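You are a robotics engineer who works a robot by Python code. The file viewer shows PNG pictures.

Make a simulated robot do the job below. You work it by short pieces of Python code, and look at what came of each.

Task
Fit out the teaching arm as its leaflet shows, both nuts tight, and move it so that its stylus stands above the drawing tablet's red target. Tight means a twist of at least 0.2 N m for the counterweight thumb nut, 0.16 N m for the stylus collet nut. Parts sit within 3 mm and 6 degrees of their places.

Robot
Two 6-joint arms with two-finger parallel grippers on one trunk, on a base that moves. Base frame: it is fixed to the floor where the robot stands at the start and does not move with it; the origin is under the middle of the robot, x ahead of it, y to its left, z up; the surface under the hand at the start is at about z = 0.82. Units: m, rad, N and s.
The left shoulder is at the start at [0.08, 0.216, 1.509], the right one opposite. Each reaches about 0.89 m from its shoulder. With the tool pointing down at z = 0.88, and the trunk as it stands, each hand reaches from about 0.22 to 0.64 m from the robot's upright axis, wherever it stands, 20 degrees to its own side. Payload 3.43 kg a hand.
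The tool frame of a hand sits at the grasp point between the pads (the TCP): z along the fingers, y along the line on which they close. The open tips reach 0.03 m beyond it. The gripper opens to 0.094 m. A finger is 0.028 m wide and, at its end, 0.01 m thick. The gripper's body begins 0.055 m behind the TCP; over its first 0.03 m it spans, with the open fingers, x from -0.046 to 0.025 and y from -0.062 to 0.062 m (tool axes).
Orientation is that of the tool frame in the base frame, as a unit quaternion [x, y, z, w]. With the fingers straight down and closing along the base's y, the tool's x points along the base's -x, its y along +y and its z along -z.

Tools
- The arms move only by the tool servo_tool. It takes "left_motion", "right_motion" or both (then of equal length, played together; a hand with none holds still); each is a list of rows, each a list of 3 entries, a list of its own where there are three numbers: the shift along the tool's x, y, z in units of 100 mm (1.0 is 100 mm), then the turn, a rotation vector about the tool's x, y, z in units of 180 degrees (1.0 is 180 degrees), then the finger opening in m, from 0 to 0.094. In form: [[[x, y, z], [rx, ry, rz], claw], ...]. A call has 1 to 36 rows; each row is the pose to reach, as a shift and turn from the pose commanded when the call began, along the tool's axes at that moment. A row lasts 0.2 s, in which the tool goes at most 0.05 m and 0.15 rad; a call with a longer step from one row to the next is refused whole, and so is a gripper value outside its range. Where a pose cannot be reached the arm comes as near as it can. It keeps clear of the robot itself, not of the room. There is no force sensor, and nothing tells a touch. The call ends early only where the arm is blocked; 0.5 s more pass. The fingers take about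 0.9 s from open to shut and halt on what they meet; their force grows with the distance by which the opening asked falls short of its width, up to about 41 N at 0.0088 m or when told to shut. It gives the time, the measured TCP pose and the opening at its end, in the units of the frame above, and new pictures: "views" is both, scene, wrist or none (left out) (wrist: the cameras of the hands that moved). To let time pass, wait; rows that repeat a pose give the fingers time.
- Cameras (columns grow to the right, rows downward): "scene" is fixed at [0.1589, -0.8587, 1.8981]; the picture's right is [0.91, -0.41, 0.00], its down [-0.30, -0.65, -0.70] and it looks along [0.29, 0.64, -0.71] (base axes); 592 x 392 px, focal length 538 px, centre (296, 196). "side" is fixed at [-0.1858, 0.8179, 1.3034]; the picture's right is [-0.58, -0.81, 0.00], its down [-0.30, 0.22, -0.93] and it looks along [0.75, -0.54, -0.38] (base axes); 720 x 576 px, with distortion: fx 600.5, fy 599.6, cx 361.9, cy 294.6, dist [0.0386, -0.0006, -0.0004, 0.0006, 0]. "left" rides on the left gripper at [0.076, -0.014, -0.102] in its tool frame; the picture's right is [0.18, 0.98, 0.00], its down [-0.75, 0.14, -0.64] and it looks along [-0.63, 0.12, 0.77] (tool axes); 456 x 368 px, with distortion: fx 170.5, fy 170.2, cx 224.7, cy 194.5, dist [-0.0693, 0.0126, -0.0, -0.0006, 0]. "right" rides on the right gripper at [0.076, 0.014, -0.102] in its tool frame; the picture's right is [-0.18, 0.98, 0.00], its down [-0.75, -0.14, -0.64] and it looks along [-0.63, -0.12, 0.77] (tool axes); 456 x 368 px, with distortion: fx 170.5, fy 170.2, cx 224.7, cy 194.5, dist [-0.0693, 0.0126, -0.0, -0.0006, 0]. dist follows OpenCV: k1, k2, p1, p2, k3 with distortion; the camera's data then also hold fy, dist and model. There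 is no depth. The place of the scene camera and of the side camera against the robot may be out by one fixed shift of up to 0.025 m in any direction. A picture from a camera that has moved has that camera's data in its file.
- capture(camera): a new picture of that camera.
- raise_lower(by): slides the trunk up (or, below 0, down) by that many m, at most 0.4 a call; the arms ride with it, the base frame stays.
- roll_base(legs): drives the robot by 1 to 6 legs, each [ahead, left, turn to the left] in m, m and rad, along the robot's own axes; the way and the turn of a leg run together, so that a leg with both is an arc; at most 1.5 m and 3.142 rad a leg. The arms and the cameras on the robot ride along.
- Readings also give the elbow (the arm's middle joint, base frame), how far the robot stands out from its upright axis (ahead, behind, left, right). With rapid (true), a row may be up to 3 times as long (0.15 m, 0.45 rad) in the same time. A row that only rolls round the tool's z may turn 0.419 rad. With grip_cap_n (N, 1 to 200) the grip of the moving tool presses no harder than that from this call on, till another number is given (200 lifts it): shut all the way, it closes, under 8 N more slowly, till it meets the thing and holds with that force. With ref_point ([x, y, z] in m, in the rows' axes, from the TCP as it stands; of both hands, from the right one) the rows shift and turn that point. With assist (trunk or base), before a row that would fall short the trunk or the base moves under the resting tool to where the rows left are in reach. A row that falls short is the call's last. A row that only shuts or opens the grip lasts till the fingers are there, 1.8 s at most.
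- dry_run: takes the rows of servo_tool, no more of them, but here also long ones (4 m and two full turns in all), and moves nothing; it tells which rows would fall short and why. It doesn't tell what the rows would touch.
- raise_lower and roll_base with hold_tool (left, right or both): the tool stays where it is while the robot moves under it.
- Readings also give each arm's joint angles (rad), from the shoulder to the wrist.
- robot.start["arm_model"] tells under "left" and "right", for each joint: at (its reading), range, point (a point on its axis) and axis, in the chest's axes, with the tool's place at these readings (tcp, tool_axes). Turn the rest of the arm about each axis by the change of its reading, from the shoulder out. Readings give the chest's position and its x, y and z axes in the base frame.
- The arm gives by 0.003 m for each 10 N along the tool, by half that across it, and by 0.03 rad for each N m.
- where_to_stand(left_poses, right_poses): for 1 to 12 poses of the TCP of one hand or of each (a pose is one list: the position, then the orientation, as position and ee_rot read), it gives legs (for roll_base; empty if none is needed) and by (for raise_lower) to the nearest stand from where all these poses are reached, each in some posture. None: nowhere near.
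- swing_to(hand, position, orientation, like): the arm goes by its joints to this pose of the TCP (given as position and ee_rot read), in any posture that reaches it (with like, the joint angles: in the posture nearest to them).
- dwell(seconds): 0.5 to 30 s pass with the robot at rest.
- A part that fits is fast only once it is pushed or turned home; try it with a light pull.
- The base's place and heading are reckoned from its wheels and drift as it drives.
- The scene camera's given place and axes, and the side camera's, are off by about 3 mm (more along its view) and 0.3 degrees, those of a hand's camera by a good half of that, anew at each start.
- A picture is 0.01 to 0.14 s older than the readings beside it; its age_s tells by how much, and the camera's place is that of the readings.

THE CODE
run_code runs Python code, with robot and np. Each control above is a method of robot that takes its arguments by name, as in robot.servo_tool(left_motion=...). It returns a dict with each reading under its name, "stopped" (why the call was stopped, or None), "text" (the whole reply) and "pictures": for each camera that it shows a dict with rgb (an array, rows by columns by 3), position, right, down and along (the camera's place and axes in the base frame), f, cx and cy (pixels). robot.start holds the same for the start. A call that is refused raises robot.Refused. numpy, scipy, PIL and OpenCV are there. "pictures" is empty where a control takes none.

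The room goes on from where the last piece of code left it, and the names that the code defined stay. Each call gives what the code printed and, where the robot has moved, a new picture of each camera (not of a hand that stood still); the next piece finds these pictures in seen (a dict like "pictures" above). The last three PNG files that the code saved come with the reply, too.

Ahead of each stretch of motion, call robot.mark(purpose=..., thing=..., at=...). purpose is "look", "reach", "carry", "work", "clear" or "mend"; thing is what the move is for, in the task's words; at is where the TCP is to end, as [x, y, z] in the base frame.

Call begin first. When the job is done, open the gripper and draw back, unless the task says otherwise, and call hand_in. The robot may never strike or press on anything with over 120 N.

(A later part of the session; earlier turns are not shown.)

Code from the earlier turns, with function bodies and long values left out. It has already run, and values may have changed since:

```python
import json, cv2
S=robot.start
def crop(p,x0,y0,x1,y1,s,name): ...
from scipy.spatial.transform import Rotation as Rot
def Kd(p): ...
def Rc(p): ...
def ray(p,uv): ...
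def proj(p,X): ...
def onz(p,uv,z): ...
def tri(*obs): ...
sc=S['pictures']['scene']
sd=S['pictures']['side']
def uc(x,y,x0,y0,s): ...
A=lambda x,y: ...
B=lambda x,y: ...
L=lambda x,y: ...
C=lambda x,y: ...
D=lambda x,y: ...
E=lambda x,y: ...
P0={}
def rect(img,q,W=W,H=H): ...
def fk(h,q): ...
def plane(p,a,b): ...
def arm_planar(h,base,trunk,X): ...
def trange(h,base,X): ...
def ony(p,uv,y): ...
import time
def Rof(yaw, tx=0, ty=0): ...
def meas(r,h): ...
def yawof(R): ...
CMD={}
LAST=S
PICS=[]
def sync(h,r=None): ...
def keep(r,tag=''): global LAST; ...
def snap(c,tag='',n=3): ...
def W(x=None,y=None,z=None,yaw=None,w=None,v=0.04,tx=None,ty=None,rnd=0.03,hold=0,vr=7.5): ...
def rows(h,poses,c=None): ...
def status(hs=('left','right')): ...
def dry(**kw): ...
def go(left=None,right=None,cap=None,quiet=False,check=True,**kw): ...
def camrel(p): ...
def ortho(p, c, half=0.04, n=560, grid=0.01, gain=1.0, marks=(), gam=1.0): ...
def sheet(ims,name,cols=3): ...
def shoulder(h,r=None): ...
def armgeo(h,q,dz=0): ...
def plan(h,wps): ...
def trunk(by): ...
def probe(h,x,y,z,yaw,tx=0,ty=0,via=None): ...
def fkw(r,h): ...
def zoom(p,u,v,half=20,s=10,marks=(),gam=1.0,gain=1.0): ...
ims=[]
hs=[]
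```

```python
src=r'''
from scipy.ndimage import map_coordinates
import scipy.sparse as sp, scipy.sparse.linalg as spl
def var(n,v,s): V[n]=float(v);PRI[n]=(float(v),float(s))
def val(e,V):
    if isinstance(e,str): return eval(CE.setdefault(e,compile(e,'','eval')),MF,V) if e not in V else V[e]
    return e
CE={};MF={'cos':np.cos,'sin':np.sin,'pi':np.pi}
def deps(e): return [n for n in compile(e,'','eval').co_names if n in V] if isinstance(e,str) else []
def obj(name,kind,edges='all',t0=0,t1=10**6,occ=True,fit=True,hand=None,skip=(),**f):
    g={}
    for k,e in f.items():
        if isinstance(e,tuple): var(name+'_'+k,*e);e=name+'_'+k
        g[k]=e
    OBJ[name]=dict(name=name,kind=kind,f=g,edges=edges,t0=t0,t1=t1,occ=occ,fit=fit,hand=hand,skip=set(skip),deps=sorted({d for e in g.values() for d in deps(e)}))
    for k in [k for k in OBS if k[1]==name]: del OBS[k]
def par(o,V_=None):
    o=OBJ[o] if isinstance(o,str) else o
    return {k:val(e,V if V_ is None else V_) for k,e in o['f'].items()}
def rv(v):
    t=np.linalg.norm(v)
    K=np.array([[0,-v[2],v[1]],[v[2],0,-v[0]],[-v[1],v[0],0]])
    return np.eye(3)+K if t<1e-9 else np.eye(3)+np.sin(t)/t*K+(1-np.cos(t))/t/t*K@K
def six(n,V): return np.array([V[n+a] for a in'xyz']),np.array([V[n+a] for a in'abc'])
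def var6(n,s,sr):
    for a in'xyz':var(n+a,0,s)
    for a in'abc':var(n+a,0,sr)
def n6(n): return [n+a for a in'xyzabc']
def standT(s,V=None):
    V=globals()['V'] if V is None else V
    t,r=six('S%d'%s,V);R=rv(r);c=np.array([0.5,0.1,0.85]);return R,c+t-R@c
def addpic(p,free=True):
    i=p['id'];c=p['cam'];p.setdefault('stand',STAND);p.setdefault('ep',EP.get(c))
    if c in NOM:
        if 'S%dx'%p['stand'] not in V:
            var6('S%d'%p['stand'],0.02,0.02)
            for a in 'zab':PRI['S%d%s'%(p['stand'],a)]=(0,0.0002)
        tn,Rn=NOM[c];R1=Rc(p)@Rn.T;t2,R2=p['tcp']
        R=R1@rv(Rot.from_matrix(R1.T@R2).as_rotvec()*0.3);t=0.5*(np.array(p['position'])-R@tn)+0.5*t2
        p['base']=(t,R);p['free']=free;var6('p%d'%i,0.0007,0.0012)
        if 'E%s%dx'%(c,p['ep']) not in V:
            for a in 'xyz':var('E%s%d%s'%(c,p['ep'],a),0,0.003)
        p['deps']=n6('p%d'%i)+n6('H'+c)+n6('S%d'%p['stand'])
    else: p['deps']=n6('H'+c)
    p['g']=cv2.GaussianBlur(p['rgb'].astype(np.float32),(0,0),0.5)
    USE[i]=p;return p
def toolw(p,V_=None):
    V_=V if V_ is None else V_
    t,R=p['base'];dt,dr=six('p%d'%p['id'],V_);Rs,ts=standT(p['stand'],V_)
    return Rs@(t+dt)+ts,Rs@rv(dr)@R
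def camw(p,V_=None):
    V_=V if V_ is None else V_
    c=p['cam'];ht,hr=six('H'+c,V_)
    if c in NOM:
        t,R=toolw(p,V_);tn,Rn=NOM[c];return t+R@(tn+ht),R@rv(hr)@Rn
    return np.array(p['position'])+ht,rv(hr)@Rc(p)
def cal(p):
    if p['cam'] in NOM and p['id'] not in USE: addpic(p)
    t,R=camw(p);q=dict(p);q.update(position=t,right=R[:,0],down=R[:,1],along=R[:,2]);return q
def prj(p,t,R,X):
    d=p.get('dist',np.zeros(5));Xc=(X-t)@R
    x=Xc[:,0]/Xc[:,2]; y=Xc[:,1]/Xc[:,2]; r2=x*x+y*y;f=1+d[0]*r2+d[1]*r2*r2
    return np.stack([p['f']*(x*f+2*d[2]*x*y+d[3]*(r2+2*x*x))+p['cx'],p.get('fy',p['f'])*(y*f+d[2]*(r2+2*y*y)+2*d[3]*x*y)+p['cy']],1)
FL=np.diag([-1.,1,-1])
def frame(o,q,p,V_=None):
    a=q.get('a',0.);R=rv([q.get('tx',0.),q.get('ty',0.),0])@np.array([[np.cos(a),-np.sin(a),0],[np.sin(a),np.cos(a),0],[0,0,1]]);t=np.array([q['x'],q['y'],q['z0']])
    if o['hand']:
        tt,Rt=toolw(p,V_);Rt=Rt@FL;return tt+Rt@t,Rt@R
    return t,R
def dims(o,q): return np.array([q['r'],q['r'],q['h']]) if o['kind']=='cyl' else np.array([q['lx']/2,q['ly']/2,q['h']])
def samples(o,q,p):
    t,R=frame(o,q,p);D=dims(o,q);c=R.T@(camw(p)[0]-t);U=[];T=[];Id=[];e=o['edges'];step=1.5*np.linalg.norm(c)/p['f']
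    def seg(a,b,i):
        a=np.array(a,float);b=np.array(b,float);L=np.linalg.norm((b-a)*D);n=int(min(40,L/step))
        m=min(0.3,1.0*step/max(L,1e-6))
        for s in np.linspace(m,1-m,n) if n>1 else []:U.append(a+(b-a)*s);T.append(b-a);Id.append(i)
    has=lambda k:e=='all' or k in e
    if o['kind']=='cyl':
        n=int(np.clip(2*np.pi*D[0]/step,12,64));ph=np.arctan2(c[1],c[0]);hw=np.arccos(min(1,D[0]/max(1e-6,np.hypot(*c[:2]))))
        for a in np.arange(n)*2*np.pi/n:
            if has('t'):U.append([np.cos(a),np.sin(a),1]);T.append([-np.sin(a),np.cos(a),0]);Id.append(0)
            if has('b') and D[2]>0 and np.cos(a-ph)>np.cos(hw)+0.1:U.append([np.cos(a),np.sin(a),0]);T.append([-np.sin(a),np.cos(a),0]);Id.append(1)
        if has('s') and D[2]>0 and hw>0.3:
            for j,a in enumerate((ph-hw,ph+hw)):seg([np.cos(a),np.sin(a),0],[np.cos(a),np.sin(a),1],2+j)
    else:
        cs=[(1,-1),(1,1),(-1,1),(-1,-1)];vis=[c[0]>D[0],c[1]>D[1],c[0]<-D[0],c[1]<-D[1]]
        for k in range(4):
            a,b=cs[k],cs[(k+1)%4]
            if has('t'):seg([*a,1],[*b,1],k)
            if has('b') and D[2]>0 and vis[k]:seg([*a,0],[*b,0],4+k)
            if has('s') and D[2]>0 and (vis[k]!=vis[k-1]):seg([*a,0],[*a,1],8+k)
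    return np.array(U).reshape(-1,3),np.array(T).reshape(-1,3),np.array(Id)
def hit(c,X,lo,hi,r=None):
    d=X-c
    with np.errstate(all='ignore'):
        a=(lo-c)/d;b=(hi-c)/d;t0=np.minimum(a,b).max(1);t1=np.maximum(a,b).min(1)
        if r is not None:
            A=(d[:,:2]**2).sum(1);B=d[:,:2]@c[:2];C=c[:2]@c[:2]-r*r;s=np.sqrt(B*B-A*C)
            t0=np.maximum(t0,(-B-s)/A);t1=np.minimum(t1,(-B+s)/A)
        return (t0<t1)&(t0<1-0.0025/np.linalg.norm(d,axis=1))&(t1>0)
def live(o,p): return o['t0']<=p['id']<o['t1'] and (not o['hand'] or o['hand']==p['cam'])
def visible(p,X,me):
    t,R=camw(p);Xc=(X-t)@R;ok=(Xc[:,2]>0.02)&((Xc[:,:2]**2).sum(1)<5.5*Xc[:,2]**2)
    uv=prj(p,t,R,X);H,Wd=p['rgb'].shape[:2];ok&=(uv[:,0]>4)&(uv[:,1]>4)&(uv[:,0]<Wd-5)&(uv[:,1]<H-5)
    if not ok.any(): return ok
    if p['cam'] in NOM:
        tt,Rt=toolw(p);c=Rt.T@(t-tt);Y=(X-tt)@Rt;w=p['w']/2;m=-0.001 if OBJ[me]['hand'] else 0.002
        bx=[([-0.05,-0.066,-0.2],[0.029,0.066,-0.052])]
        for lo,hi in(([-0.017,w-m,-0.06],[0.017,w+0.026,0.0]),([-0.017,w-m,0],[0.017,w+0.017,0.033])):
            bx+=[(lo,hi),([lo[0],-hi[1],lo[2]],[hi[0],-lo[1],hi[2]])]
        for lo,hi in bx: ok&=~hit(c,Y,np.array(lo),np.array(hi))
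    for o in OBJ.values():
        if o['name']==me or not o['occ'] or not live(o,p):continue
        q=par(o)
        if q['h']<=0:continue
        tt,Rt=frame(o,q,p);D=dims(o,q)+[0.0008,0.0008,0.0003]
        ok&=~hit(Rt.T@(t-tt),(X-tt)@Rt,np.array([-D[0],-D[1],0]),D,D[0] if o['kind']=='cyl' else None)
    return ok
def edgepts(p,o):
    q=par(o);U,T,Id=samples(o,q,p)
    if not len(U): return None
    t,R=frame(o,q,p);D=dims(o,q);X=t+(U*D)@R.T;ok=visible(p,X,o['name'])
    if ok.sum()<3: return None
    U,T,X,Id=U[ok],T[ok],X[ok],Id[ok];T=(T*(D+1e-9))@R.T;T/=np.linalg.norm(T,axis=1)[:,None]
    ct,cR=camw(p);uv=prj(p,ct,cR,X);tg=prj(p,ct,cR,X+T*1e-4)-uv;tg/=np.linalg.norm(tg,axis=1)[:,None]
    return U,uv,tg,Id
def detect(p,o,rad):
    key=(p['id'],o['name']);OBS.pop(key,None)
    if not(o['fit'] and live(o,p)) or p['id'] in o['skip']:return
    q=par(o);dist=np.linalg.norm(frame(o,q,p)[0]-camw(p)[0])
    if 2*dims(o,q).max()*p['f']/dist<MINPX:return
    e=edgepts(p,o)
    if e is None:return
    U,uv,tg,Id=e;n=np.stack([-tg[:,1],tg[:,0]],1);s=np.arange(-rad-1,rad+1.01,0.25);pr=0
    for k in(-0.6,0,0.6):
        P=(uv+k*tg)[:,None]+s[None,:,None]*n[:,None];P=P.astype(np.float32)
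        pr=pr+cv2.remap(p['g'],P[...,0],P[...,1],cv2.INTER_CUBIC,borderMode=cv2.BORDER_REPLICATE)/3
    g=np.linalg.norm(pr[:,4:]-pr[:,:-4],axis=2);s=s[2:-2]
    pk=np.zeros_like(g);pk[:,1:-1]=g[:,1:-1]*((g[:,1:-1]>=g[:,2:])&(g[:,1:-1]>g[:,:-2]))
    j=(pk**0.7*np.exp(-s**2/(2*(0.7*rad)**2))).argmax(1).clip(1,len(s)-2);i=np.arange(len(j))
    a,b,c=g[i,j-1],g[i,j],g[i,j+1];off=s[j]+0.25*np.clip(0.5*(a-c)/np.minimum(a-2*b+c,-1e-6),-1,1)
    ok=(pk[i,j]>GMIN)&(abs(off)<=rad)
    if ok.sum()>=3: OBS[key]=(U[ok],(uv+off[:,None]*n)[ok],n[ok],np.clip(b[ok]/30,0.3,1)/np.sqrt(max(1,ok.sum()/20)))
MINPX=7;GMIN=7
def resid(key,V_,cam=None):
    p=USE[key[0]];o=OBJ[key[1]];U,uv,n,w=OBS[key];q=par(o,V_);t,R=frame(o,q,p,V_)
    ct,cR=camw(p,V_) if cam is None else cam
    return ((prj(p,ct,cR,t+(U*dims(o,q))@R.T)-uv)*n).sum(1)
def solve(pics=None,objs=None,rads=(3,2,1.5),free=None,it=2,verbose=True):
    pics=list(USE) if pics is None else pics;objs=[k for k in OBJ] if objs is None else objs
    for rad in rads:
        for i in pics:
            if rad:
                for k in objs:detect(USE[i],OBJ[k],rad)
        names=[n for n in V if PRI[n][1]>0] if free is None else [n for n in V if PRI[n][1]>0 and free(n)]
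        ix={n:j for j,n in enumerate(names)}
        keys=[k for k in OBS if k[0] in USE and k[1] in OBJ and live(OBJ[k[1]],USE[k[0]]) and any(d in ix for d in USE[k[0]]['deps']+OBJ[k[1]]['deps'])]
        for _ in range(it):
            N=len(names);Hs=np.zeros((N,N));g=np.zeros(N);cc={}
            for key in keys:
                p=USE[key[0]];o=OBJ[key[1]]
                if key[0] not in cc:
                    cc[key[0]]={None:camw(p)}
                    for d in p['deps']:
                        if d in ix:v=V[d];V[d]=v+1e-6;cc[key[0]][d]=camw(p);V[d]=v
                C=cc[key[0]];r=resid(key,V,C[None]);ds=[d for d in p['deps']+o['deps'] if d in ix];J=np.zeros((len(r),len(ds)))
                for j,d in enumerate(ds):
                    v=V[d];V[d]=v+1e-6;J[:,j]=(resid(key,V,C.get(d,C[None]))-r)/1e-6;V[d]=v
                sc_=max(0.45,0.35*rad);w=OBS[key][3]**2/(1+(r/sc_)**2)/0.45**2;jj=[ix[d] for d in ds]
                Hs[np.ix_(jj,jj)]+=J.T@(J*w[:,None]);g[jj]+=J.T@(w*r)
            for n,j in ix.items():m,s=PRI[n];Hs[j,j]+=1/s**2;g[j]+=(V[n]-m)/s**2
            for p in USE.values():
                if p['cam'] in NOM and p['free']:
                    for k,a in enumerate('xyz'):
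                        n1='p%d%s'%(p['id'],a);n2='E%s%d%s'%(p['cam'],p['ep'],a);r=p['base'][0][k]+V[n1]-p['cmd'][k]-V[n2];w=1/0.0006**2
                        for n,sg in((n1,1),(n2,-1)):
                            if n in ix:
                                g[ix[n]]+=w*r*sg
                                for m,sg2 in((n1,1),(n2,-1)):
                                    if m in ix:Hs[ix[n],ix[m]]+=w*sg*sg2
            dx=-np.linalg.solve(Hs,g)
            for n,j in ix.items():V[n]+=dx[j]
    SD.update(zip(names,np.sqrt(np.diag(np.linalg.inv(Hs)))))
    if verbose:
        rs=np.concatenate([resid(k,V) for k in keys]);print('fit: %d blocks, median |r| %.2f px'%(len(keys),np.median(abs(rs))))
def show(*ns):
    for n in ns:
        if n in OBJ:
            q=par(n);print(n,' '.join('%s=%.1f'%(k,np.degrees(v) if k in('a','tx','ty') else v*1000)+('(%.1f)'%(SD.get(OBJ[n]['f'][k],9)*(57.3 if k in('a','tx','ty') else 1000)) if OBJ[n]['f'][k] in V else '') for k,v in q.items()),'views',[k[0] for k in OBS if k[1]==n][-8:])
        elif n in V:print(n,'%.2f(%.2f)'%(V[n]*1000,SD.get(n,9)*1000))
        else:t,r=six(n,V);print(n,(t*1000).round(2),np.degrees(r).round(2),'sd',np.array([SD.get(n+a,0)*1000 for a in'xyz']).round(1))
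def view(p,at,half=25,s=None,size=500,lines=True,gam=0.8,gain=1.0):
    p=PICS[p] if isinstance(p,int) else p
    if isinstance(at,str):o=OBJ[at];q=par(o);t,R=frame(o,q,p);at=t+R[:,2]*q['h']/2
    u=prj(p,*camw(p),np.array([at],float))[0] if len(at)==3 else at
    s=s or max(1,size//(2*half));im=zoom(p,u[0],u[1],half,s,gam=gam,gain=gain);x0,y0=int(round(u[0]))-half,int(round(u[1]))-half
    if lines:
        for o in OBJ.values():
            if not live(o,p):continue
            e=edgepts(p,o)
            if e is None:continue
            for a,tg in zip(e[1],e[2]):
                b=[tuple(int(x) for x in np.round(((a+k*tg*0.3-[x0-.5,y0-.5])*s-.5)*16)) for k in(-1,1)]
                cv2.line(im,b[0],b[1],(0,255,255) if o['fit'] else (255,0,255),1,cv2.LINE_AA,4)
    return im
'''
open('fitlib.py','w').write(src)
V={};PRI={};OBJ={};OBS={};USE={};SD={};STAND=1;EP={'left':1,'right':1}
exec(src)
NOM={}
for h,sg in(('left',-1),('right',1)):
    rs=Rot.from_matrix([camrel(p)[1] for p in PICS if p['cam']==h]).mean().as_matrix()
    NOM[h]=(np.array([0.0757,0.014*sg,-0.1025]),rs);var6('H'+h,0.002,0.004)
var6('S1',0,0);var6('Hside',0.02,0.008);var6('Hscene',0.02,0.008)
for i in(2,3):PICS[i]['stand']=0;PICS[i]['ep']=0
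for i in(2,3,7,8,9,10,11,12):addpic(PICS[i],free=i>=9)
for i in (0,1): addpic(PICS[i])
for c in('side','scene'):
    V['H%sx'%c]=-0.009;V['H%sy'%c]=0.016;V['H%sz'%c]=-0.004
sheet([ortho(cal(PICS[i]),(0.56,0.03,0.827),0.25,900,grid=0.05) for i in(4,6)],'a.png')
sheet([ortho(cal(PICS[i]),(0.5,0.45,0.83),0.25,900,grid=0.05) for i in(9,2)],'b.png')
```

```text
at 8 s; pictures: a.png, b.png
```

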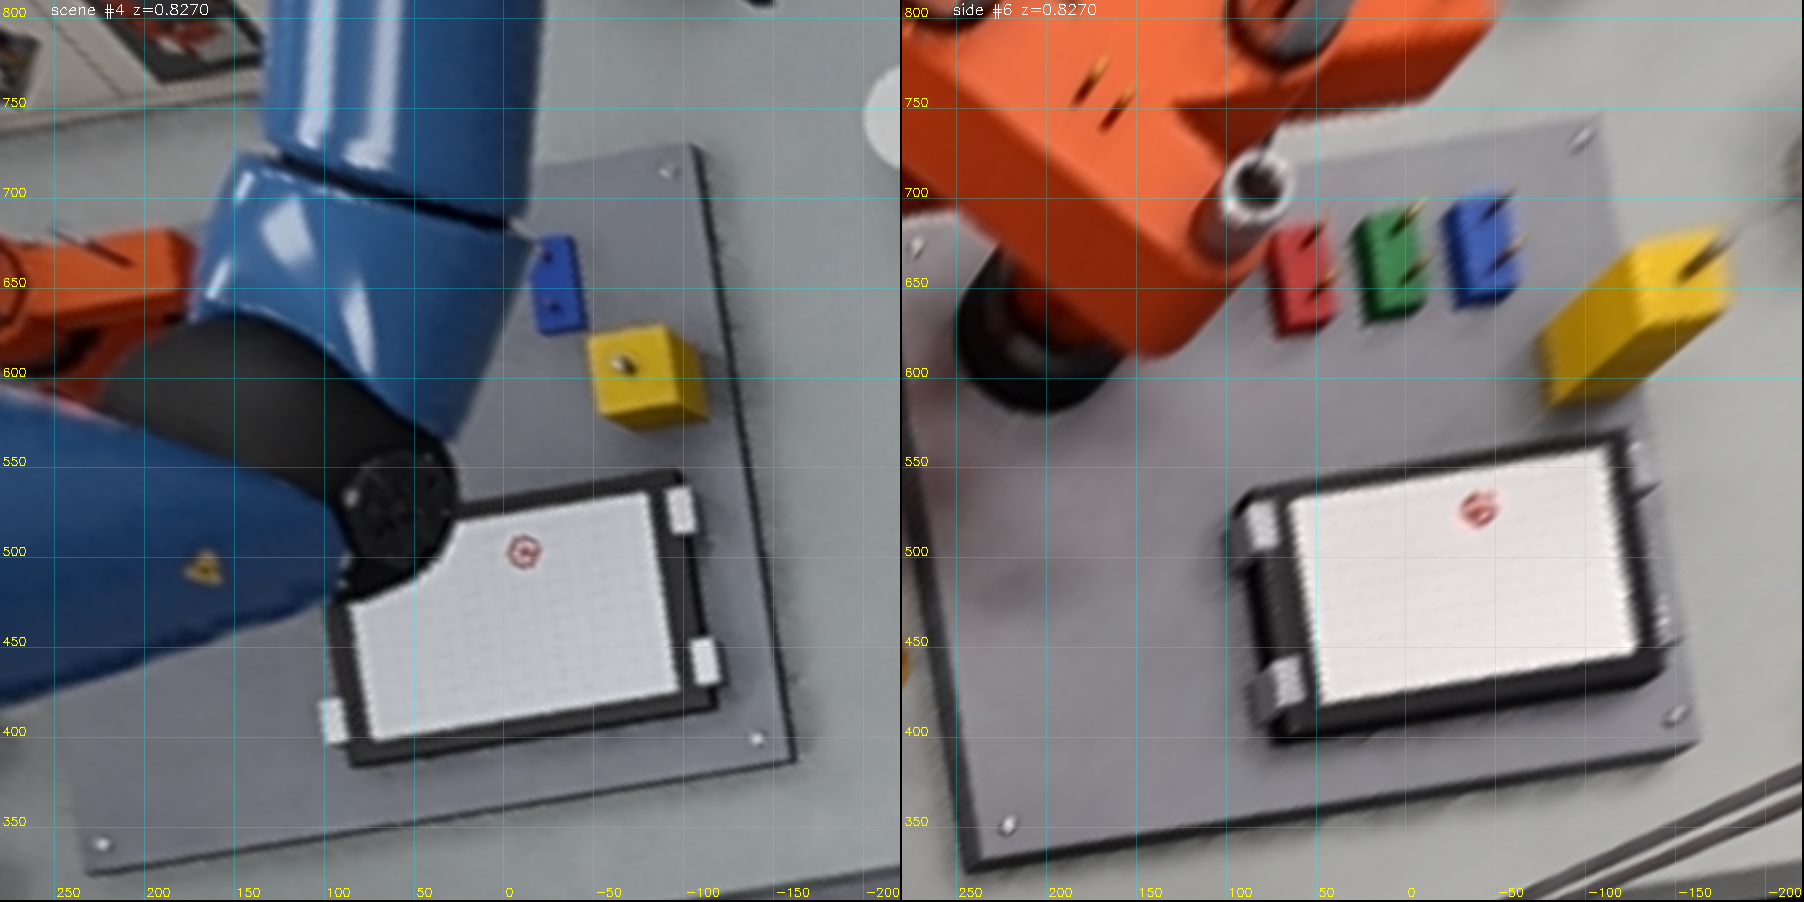

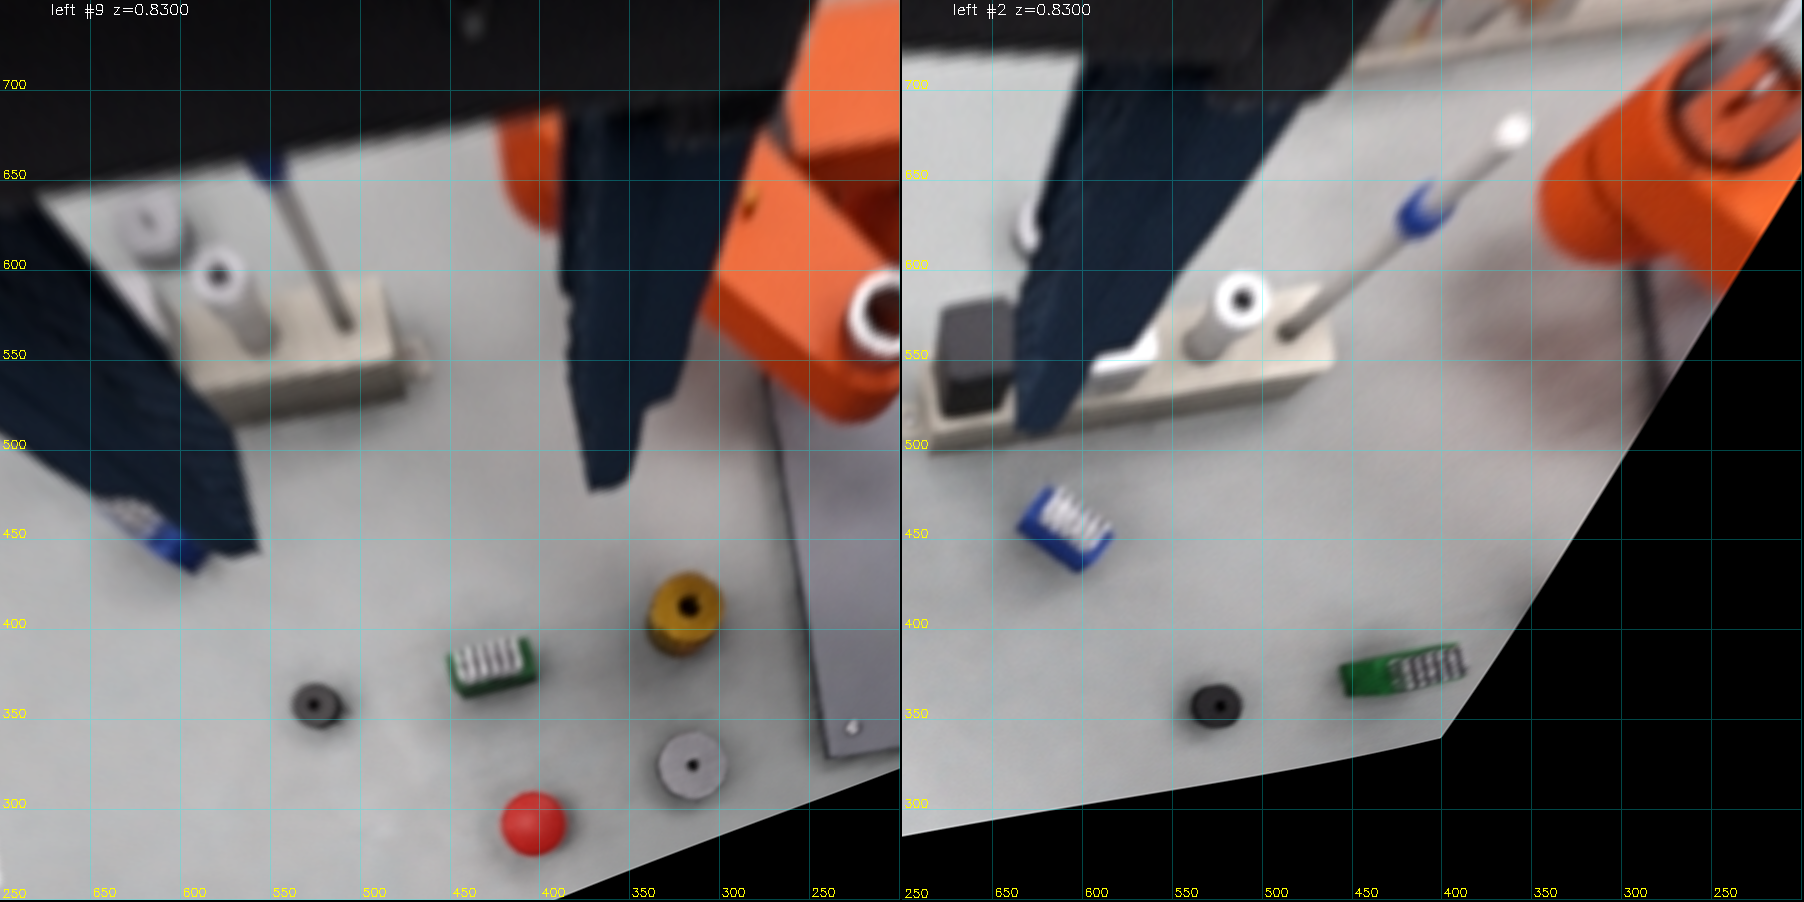

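```python
g=0.006;dg=np.radians
var('zt',0.820,0.004);var('A',dg(9),0.02);var('hp',0.006,0.002)
obj('plate','box',x=(0.532,g),y=(0.0685,g),z0='zt',h='hp',lx=(0.35,g),ly=(0.40,g),a='A')
obj('paper','box',edges='t',x=(0.4745,g),y=(-0.0135,g),z0=(0.837,0.003),h=0,lx=(0.114,g),ly=(0.173,g),a='A')
var('padx',0.646,g);var('pady',0.020,g);var('padp',0.05,0.001);var('padl',0.052,0.003);var('padw',0.024,0.003);var('padh',0.004,0.002)
for k,n in((1,'padR'),(0,'padG'),(-1,'padB')):
    obj(n,'box',x='padx-%d*padp*sin(A)'%k,y='pady+%d*padp*cos(A)'%k,z0='zt+hp',h='padh',lx='padl',ly='padw',a='A')
obj('ybox','box',x=(0.596,g),y=(-0.089,g),z0='zt+hp',h=(0.027,0.004),lx=(0.044,0.004),ly=(0.044,0.004),a='A')
var('wr',0.018,0.002);var('wh',0.009,0.002)
obj('w1','cyl',x=(0.323,g),y=(0.314,g),z0='zt',h='wh',r='wr');obj('w2','cyl',x=(0.6285,g),y=(0.6215,g),z0='zt',h='wh',r='wr')
obj('cnut','cyl',x=(0.405,g),y=(0.3206,g),z0='zt',h=(0.028,0.003),r=(0.0175,0.002))
obj('thumb','cyl',x=(0.3575,g),y=(0.526,g),z0='zt',h=(0.009,0.002),r=(0.012,0.002))
var('dl',0.040,0.003);var('dw',0.019,0.003);var('dh',0.024,0.003)
for n,x,y,a in(('green',0.377,0.425,101),('blue',0.456,0.610,55),('red',0.420,-0.282,-33)):
    obj(n,'box',x=(x,g),y=(y,g),z0='zt',h='dh',lx='dl',ly='dw',a=(dg(a),0.1))
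    obj(n+'sink','box',fit=False,x=n+'_x',y=n+'_y',z0='zt+dh',h=0.009,lx=0.031,ly=0.016,a=n+'_a')
obj('wcov','cyl',x=(0.733,0.01),y=(-0.258,0.01),z0='zt',h=(0.052,0.005),r=(0.027,0.003))
obj('bcov','cyl',x=(0.867,0.01),y=(-0.094,0.01),z0='zt',h=(0.066,0.005),r=(0.028,0.003))
var('cr',0.007,0.002);var('ch',0.021,0.003)
obj('cN','cyl',x=(0.504,g),y=(-0.269,g),z0='zt',h='ch',r='cr');obj('cF','cyl',x=(0.860,g),y=(-0.014,g),z0='zt',h='ch',r='cr')
obj('rack','box',x=(0.537,g),y=(0.586,g),z0='zt',h=(0.03,0.004),lx=(0.038,0.004),ly=(0.212,g),a='A')
obj('bmot','box',x=(0.527,g),y=(0.670,g),z0='zt+rack_h',h=(0.04,0.004),lx=(0.034,0.003),ly=(0.034,0.003),a=(dg(9),0.05))
obj('smot','box',x=(0.538,g),y=(0.601,g),z0='zt+rack_h',h=(0.024,0.004),lx=(0.034,0.003),ly=(0.034,0.003),a=(dg(9),0.05))
obj('colh','cyl',x=(0.546,g),y=(0.547,g),z0=(0.876,0.004),h=(0.008,0.002),r=(0.0125,0.002))
obj('colb','cyl',edges='s',x='colh_x',y='colh_y',z0='zt+rack_h',h='colh_z0-zt-rack_h',r=(0.009,0.002))
obj('sty','cyl',edges='st',x=(0.551,g),y=(0.502,g),z0='zt+rack_h',h=(0.112,0.004),r=(0.0045,0.001))
# teaching arm
print(tri((sc,A(792,335)),(sd,E(808,770)))[0]+[-0.009,0.016,-0.004],tri((sc,A(1025,600)),(sd,E(1195,700)))[0]+[-0.009,0.016,-0.004])
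var('sx',0.615,g);var('sy',0.209,g);var('L1',0.18,0.01);var('L2',0.16,0.01);var('z1',0.912,0.005);var('z2',0.934,0.005);var('w1_',0.054,0.005);var('w2_',0.04,0.005)
def armobjs(s,a1,a2,t0,t1=10**6):
    var('a1'+s,dg(a1),0.05);var('a2'+s,dg(a2),0.05);a1='a1'+s;a2='a2'+s
    ex,ey='(sx+L1*cos(%s))'%a1,'(sy+L1*sin(%s))'%a1;tx,ty='(%s+L2*cos(%s))'%(ex,a2),'(%s+L2*sin(%s))'%(ey,a2);k=dict(t0=t0,t1=t1)
    obj('link1'+s,'box',fit=False,x='sx+L1/2*cos(%s)'%a1,y='sy+L1/2*sin(%s)'%a1,z0='z1-0.022',h=0.022,lx='L1+0.04',ly='w1_',a=a1,**k)
    obj('tail'+s,'box',fit=False,x='sx-0.06*cos(%s)'%a1,y='sy-0.06*sin(%s)'%a1,z0='z1-0.018',h=0.018,lx=0.085,ly=0.036,a=a1,**k)
    obj('link2'+s,'box',fit=False,x=ex+'+L2/2*cos(%s)'%a2,y=ey+'+L2/2*sin(%s)'%a2,z0='z2-0.02',h=0.02,lx='L2+0.04',ly='w2_+0.006',a=a2,**k)
    obj('ring'+s,'cyl',edges='t',x=tx,y=ty,z0='z2',h='ringh',r='ringr',**k)
var('ringh',0.008,0.002);var('ringr',0.0155,0.002)
armobjs('',99,228,0)
obj('col','cyl',fit=False,x='sx',y='sy',z0='zt+hp',h=0.07,r=0.035)
for k in('paper','plate','padB','padG','padR','ybox'):OBJ[k]['skip']={0}
sheet([view(1,(250,390),half=150,s=3),view(1,(510,300),half=150,s=3)],'a.png')
sheet([view(0,(230,140),half=100,s=4),view(9,(200,110),half=130,s=3)],'b.png')
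```

```text
[0.5871 0.3858 0.9333] [0.6153 0.2087 0.9116]
at 8 s; pictures: a.png, b.png
```

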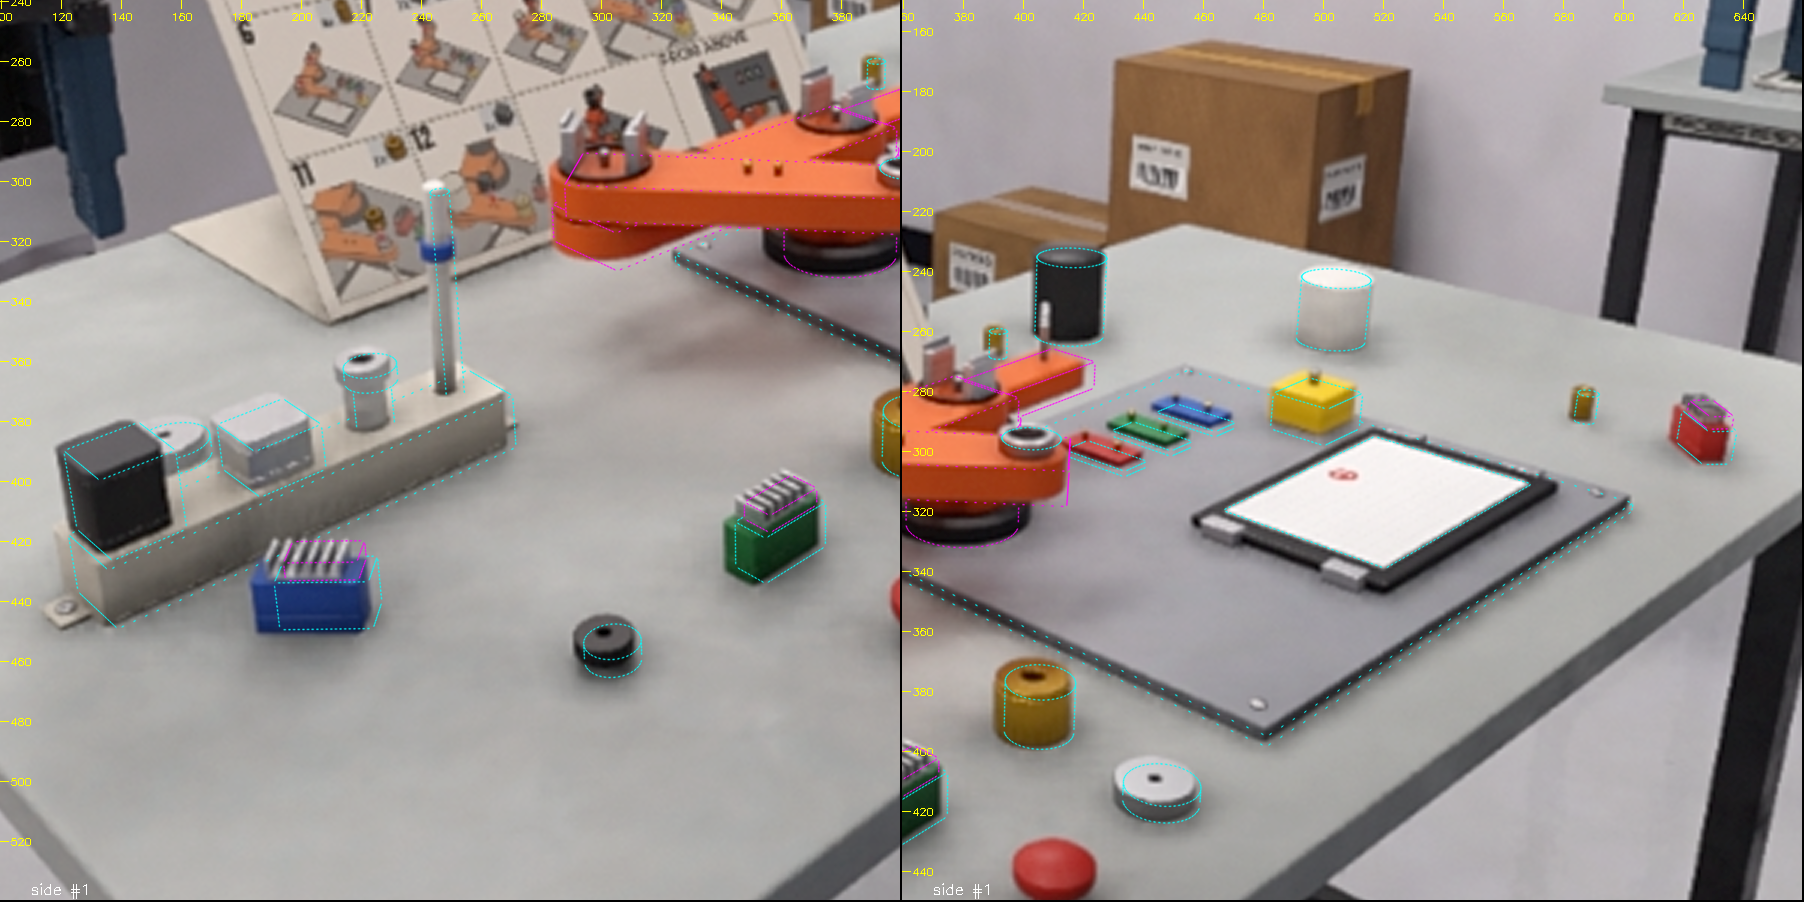

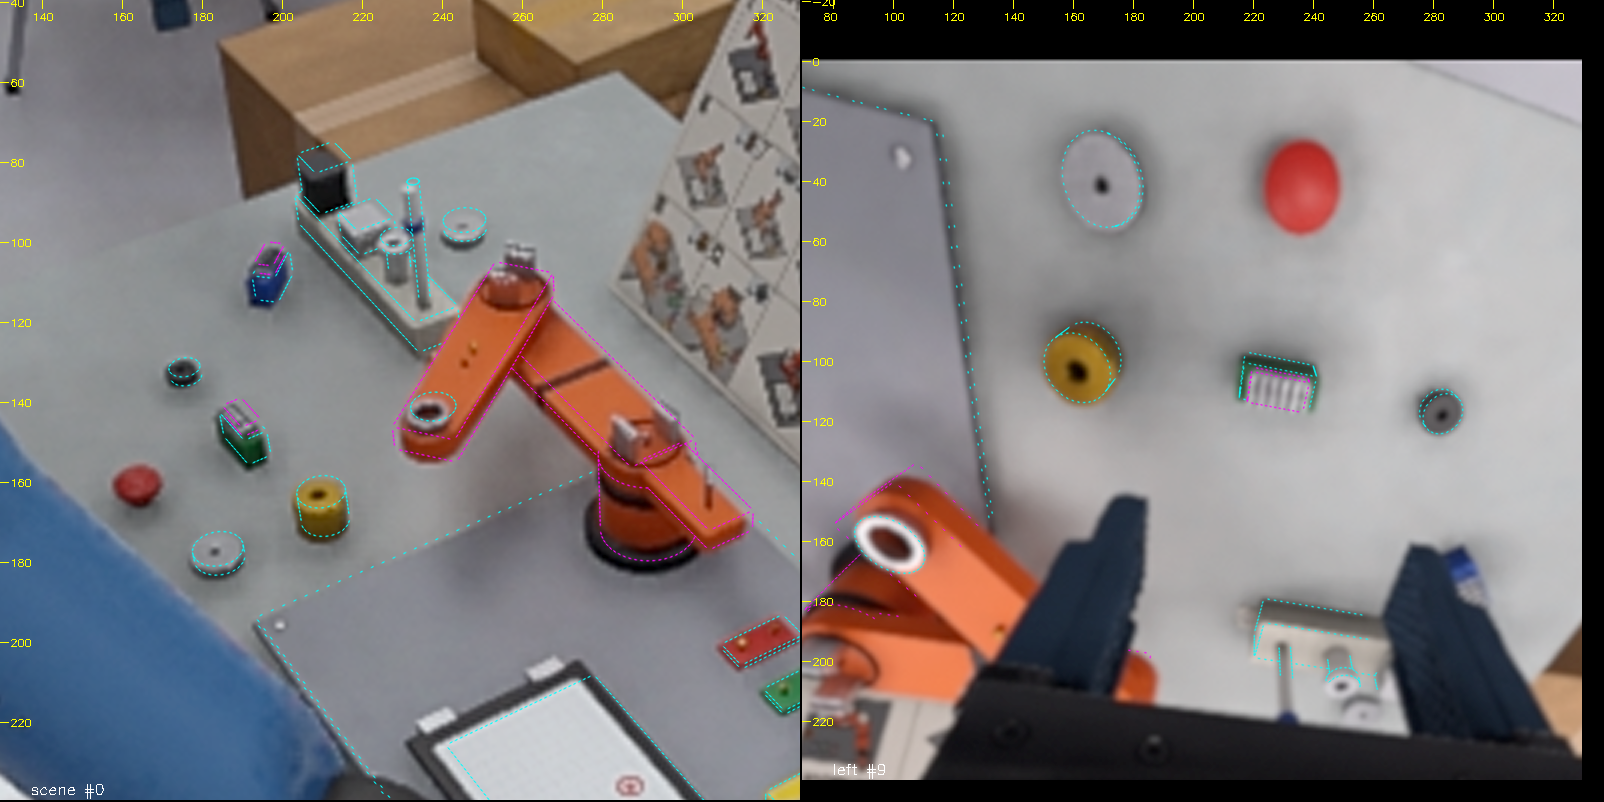

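```python
t_=time.time()
solve(rads=(5,4,3),free=lambda n:n[0] in 'HS')
solve(rads=(4,3,2,1.5,1.5));print(time.time()-t_)
show('Hleft','Hright','Hside','Hscene','S0','zt','A','green','red','blue','w1','cnut','thumb','padG','plate','paper','ybox','ring')
sheet([view(1,(250,390),half=150,s=3),view(1,(510,300),half=150,s=3)],'a.png')
sheet([view(11,(220,110),half=130,s=4),view(12,(300,170),half=130,s=4)],'b.png')
```

```text
fit: 97 blocks, median |r| 0.68 px
fit: 97 blocks, median |r| 0.22 px
10.887335777282715
Hleft [ 0.44  0.19 -3.54] [-0.1   0.18  0.02] sd [1.1 1.2 1.2]
Hright [-3.98  0.41  2.54] [ 0.15  0.07 -0.  ] sd [1.  0.9 1.3]
Hside [-4.44 12.59 -6.78] [-0.08  0.14 -0.19] sd [1.7 1.7 1.5]
Hscene [-3.63  7.57 -1.14] [0.28 0.09 0.07] sd [2.2 1.6 3. ]
S0 [0.62 1.9  0.08] [-0.    0.   -0.09] sd [0.8 0.7 0.2]
zt 820.00(1.18)
A 160.54(1.57)
green x=376.6(1.0) y=425.5(1.1) z0=820.0(1.2) h=27.0(0.2) lx=44.8(0.2) ly=18.6(0.2) a=103.1(0.4) views [2, 9, 11, 0, 1]
red x=422.0(0.8) y=-282.2(0.8) z0=820.0(1.2) h=27.0(0.2) lx=44.8(0.2) ly=18.6(0.2) a=-34.4(0.4) views [3, 10, 12, 0, 1]
blue x=454.3(1.2) y=612.7(1.2) z0=820.0(1.2) h=27.0(0.2) lx=44.8(0.2) ly=18.6(0.2) a=53.9(0.7) views [2, 7, 9, 0, 1]
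w1 x=323.2(1.0) y=314.6(1.0) z0=820.0(1.2) h=11.7(0.3) r=18.4(0.1) views [9, 11, 0, 1]
cnut x=405.5(1.0) y=320.9(1.0) z0=820.0(1.2) h=30.5(0.3) r=18.5(0.1) views [9, 11, 0, 1]
thumb x=356.8(1.1) y=525.6(1.2) z0=820.0(1.2) h=13.7(0.3) r=12.4(0.1) views [2, 9, 11, 0, 1]
padG x=647.4 y=17.1 z0=829.6 h=0.9(0.2) lx=53.8(0.4) ly=30.4(0.3) a=9.2(0.1) views [8, 9, 1]
plate x=532.0(0.9) y=65.1(0.8) z0=820.0(1.2) h=9.6(0.2) lx=347.8(0.8) ly=403.6(0.7) a=9.2(0.1) views [2, 3, 8, 9, 10, 11, 1]
paper x=472.5(0.9) y=-16.0(0.9) z0=835.3(1.2) h=0.0 lx=110.4(0.7) ly=178.1(0.8) a=9.2(0.1) views [3, 9, 1]
ybox x=597.6(0.8) y=-92.2(0.8) z0=829.6 h=25.5(0.3) lx=42.8(0.3) ly=42.3(0.4) a=9.2(0.1) views [3, 8, 1]
ring x=479.8 y=266.7 z0=934.4(2.1) h=8.1(1.9) r=15.1(0.2) views [9, 0, 1]
at 8 s; pictures: a.png
```

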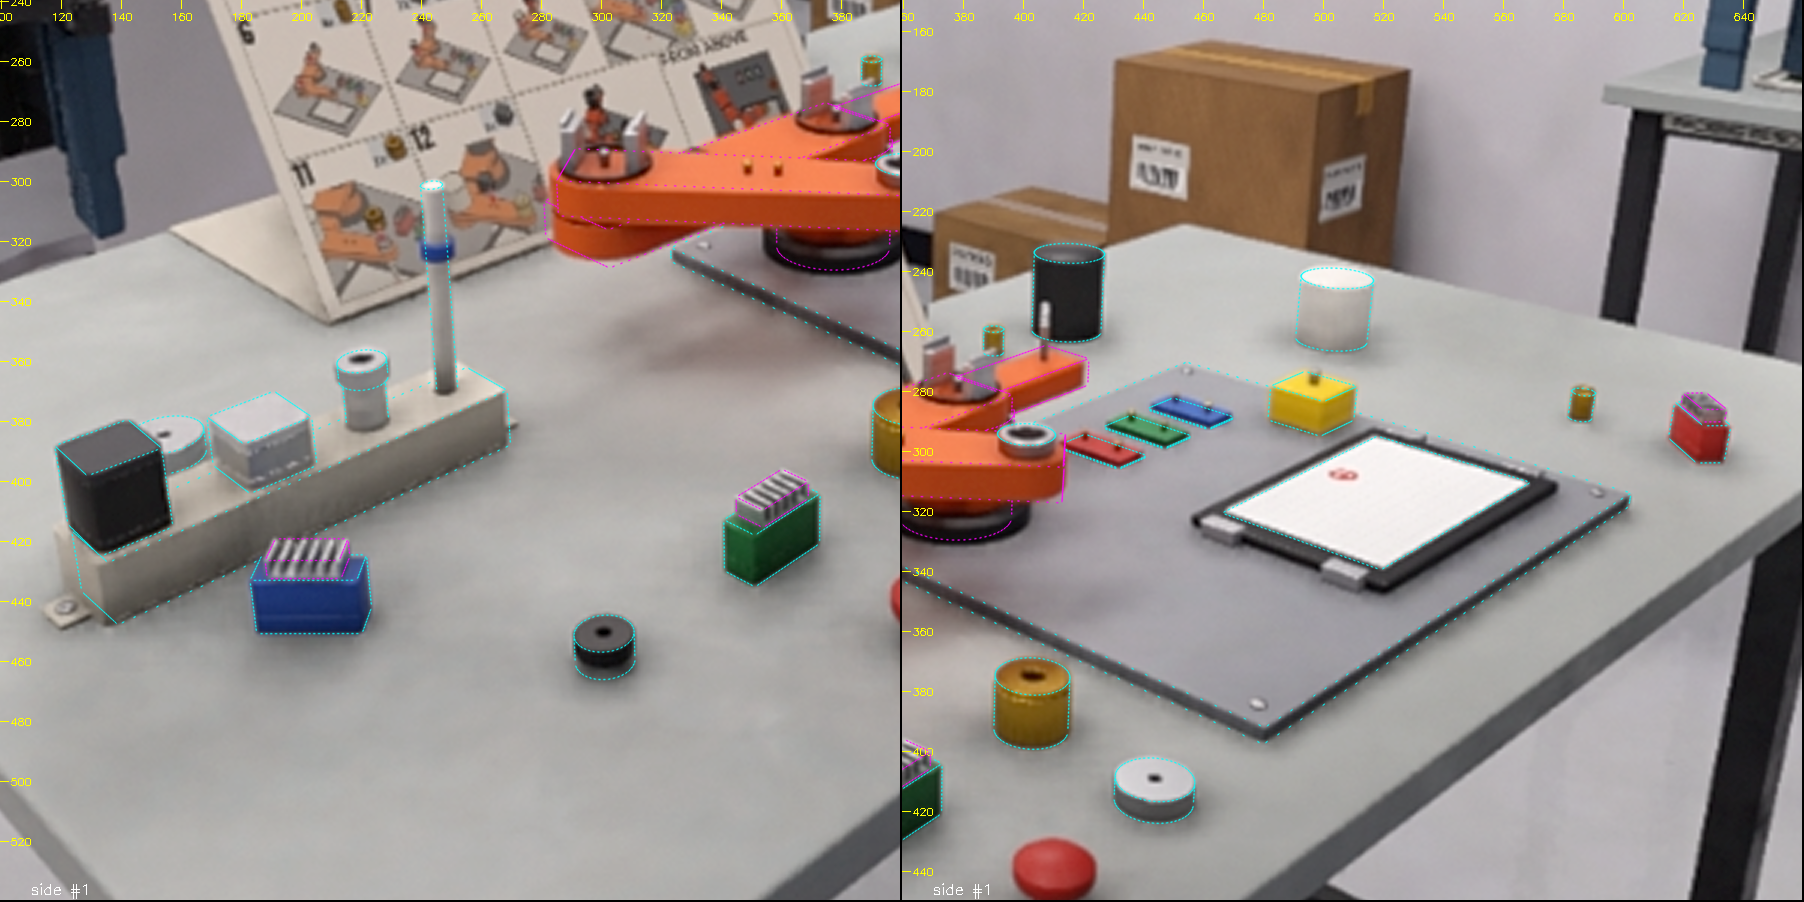

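```python
def eoff(h):
    return np.array([V.get('E%s%d%s'%(h,EP[h],a),0) for a in'xyz'])
def w2c(h,X):
    Rs,ts=standT(STAND);return Rs.T@(np.array(X,float)-ts)-eoff(h)
def syaw(): return np.degrees(V['S%dc'%STAND])
def WW(h,X,yaw=None,**k):
    c=w2c(h,X);return W(c[0],c[1],c[2],None if yaw is None else yaw-syaw(),**k)
print(eoff('left'),eoff('right'))
q=par('green');X=[q['x'],q['y'],0.856];yw=np.degrees(q['a'])-90
go(left=[WW('left',X[:2]+[0.882],yw,w=0.062,v=0.02,rnd=0.012),WW('left',X,yw,v=0.015)])
p=addpic(snap('left','green open'))
go(left=[W(w=0.0)])
p=addpic(snap('left','green shut'),free=False)
sheet([view(p['id']-1,'green',half=45),view(p['id'],'green',half=45)],'a.png')
```

```text
[-0.0009 -0.      0.0016] [-0.002 -0.001 -0.   ]
left at [0.3778 0.4264 0.8554] yaw,tilt [13.33 -0.13  0.1 ] err mm/deg [ 0.33  0.88  0.98  0.23 -0.13  0.1 ] w 0.0619 q [0.438, -0.22, 0.0, 2.098, 0.003, -1.88, -0.365]
t 8.8 trunk [-0.69, 0.15] chest [0.1093, 0.049, 1.3616] stopped None
left at [0.3777 0.4268 0.8538] yaw,tilt [13.21 -0.23 -0.03] err mm/deg [ 0.23  1.28 -0.62  0.12 -0.23 -0.03] w 0.0452 q [0.436, -0.222, 0.0, 2.1, 0.002, -1.88, -0.365]
t 10.3 trunk [-0.69, 0.15] chest [0.1093, 0.049, 1.3616] stopped None
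at 10 s; pictures: scene, left, side, a.png
```

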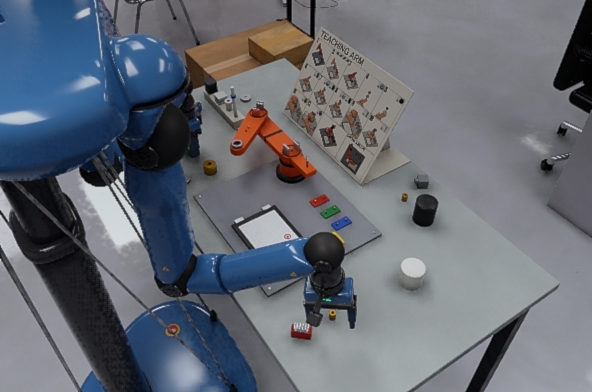

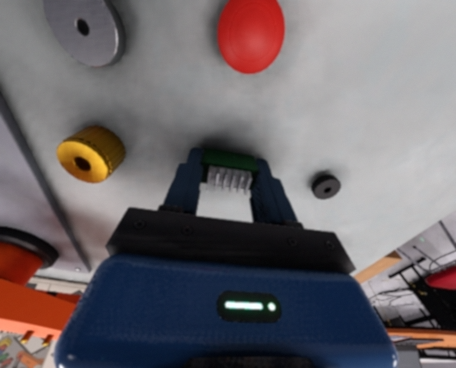

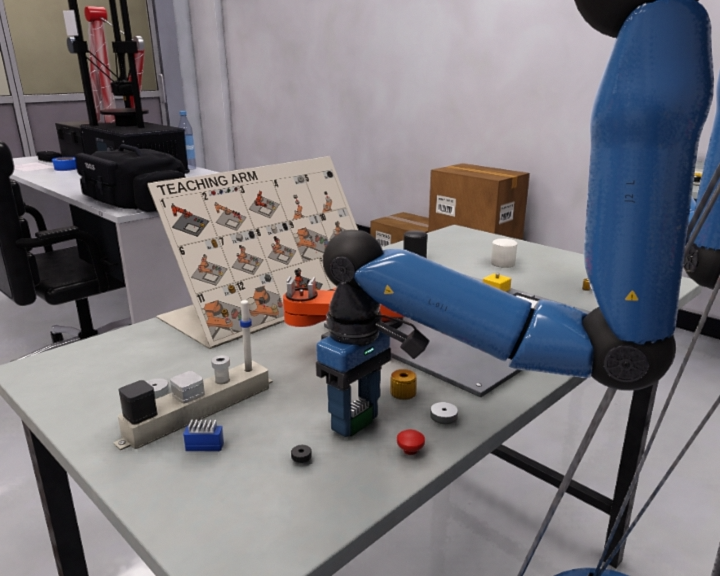

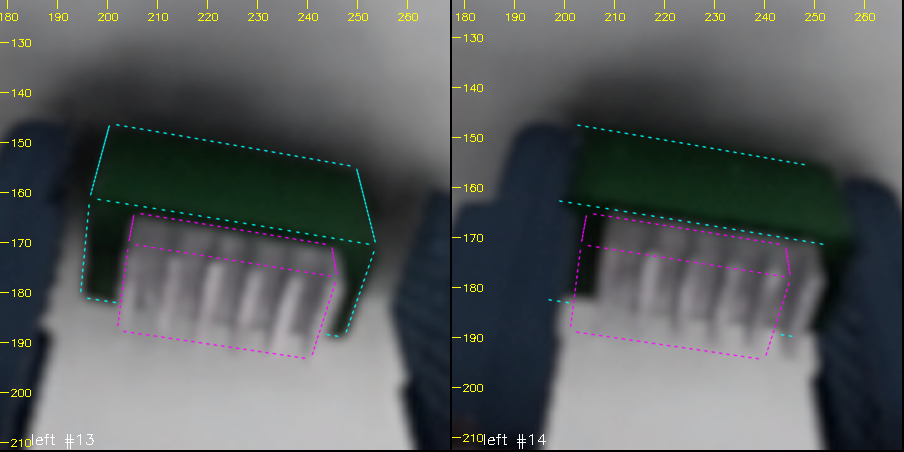

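```python
def tortho(p,zt_,half=0.04,n=600,c=(0,0),gam=0.6,grid=0.005):
    # view in the hand's own frame (x forward = -tool x, y = tool y), plane at height zt_ above the TCP
    t,R=toolw(p);ct,cR=camw(p);M=(R@FL).T;q=dict(p);Rr=M@cR
    q.update(position=M@(ct-t),right=Rr[:,0],down=Rr[:,1],along=Rr[:,2])
    return ortho(q,(c[0],c[1],zt_),half,n,grid=grid,gam=gam)
sheet([tortho(PICS[13],-0.0005),tortho(PICS[14],-0.0005),ortho(cal(PICS[12]),(0.422,-0.282,0.856),0.04,600,grid=0.005)],'a.png')
sheet([zoom(PICS[2],225,200,140,3,gam=0.5),zoom(PICS[8],225,200,140,3,gam=0.5)],'b.png')
sheet([zoom(seen['side'],350,400,50,9,gam=0.6),zoom(PICS[1],25,300,50,9,gam=0.6)],'c.png')
```

```text
at 10 s; pictures: a.png, b.png, c.png
```

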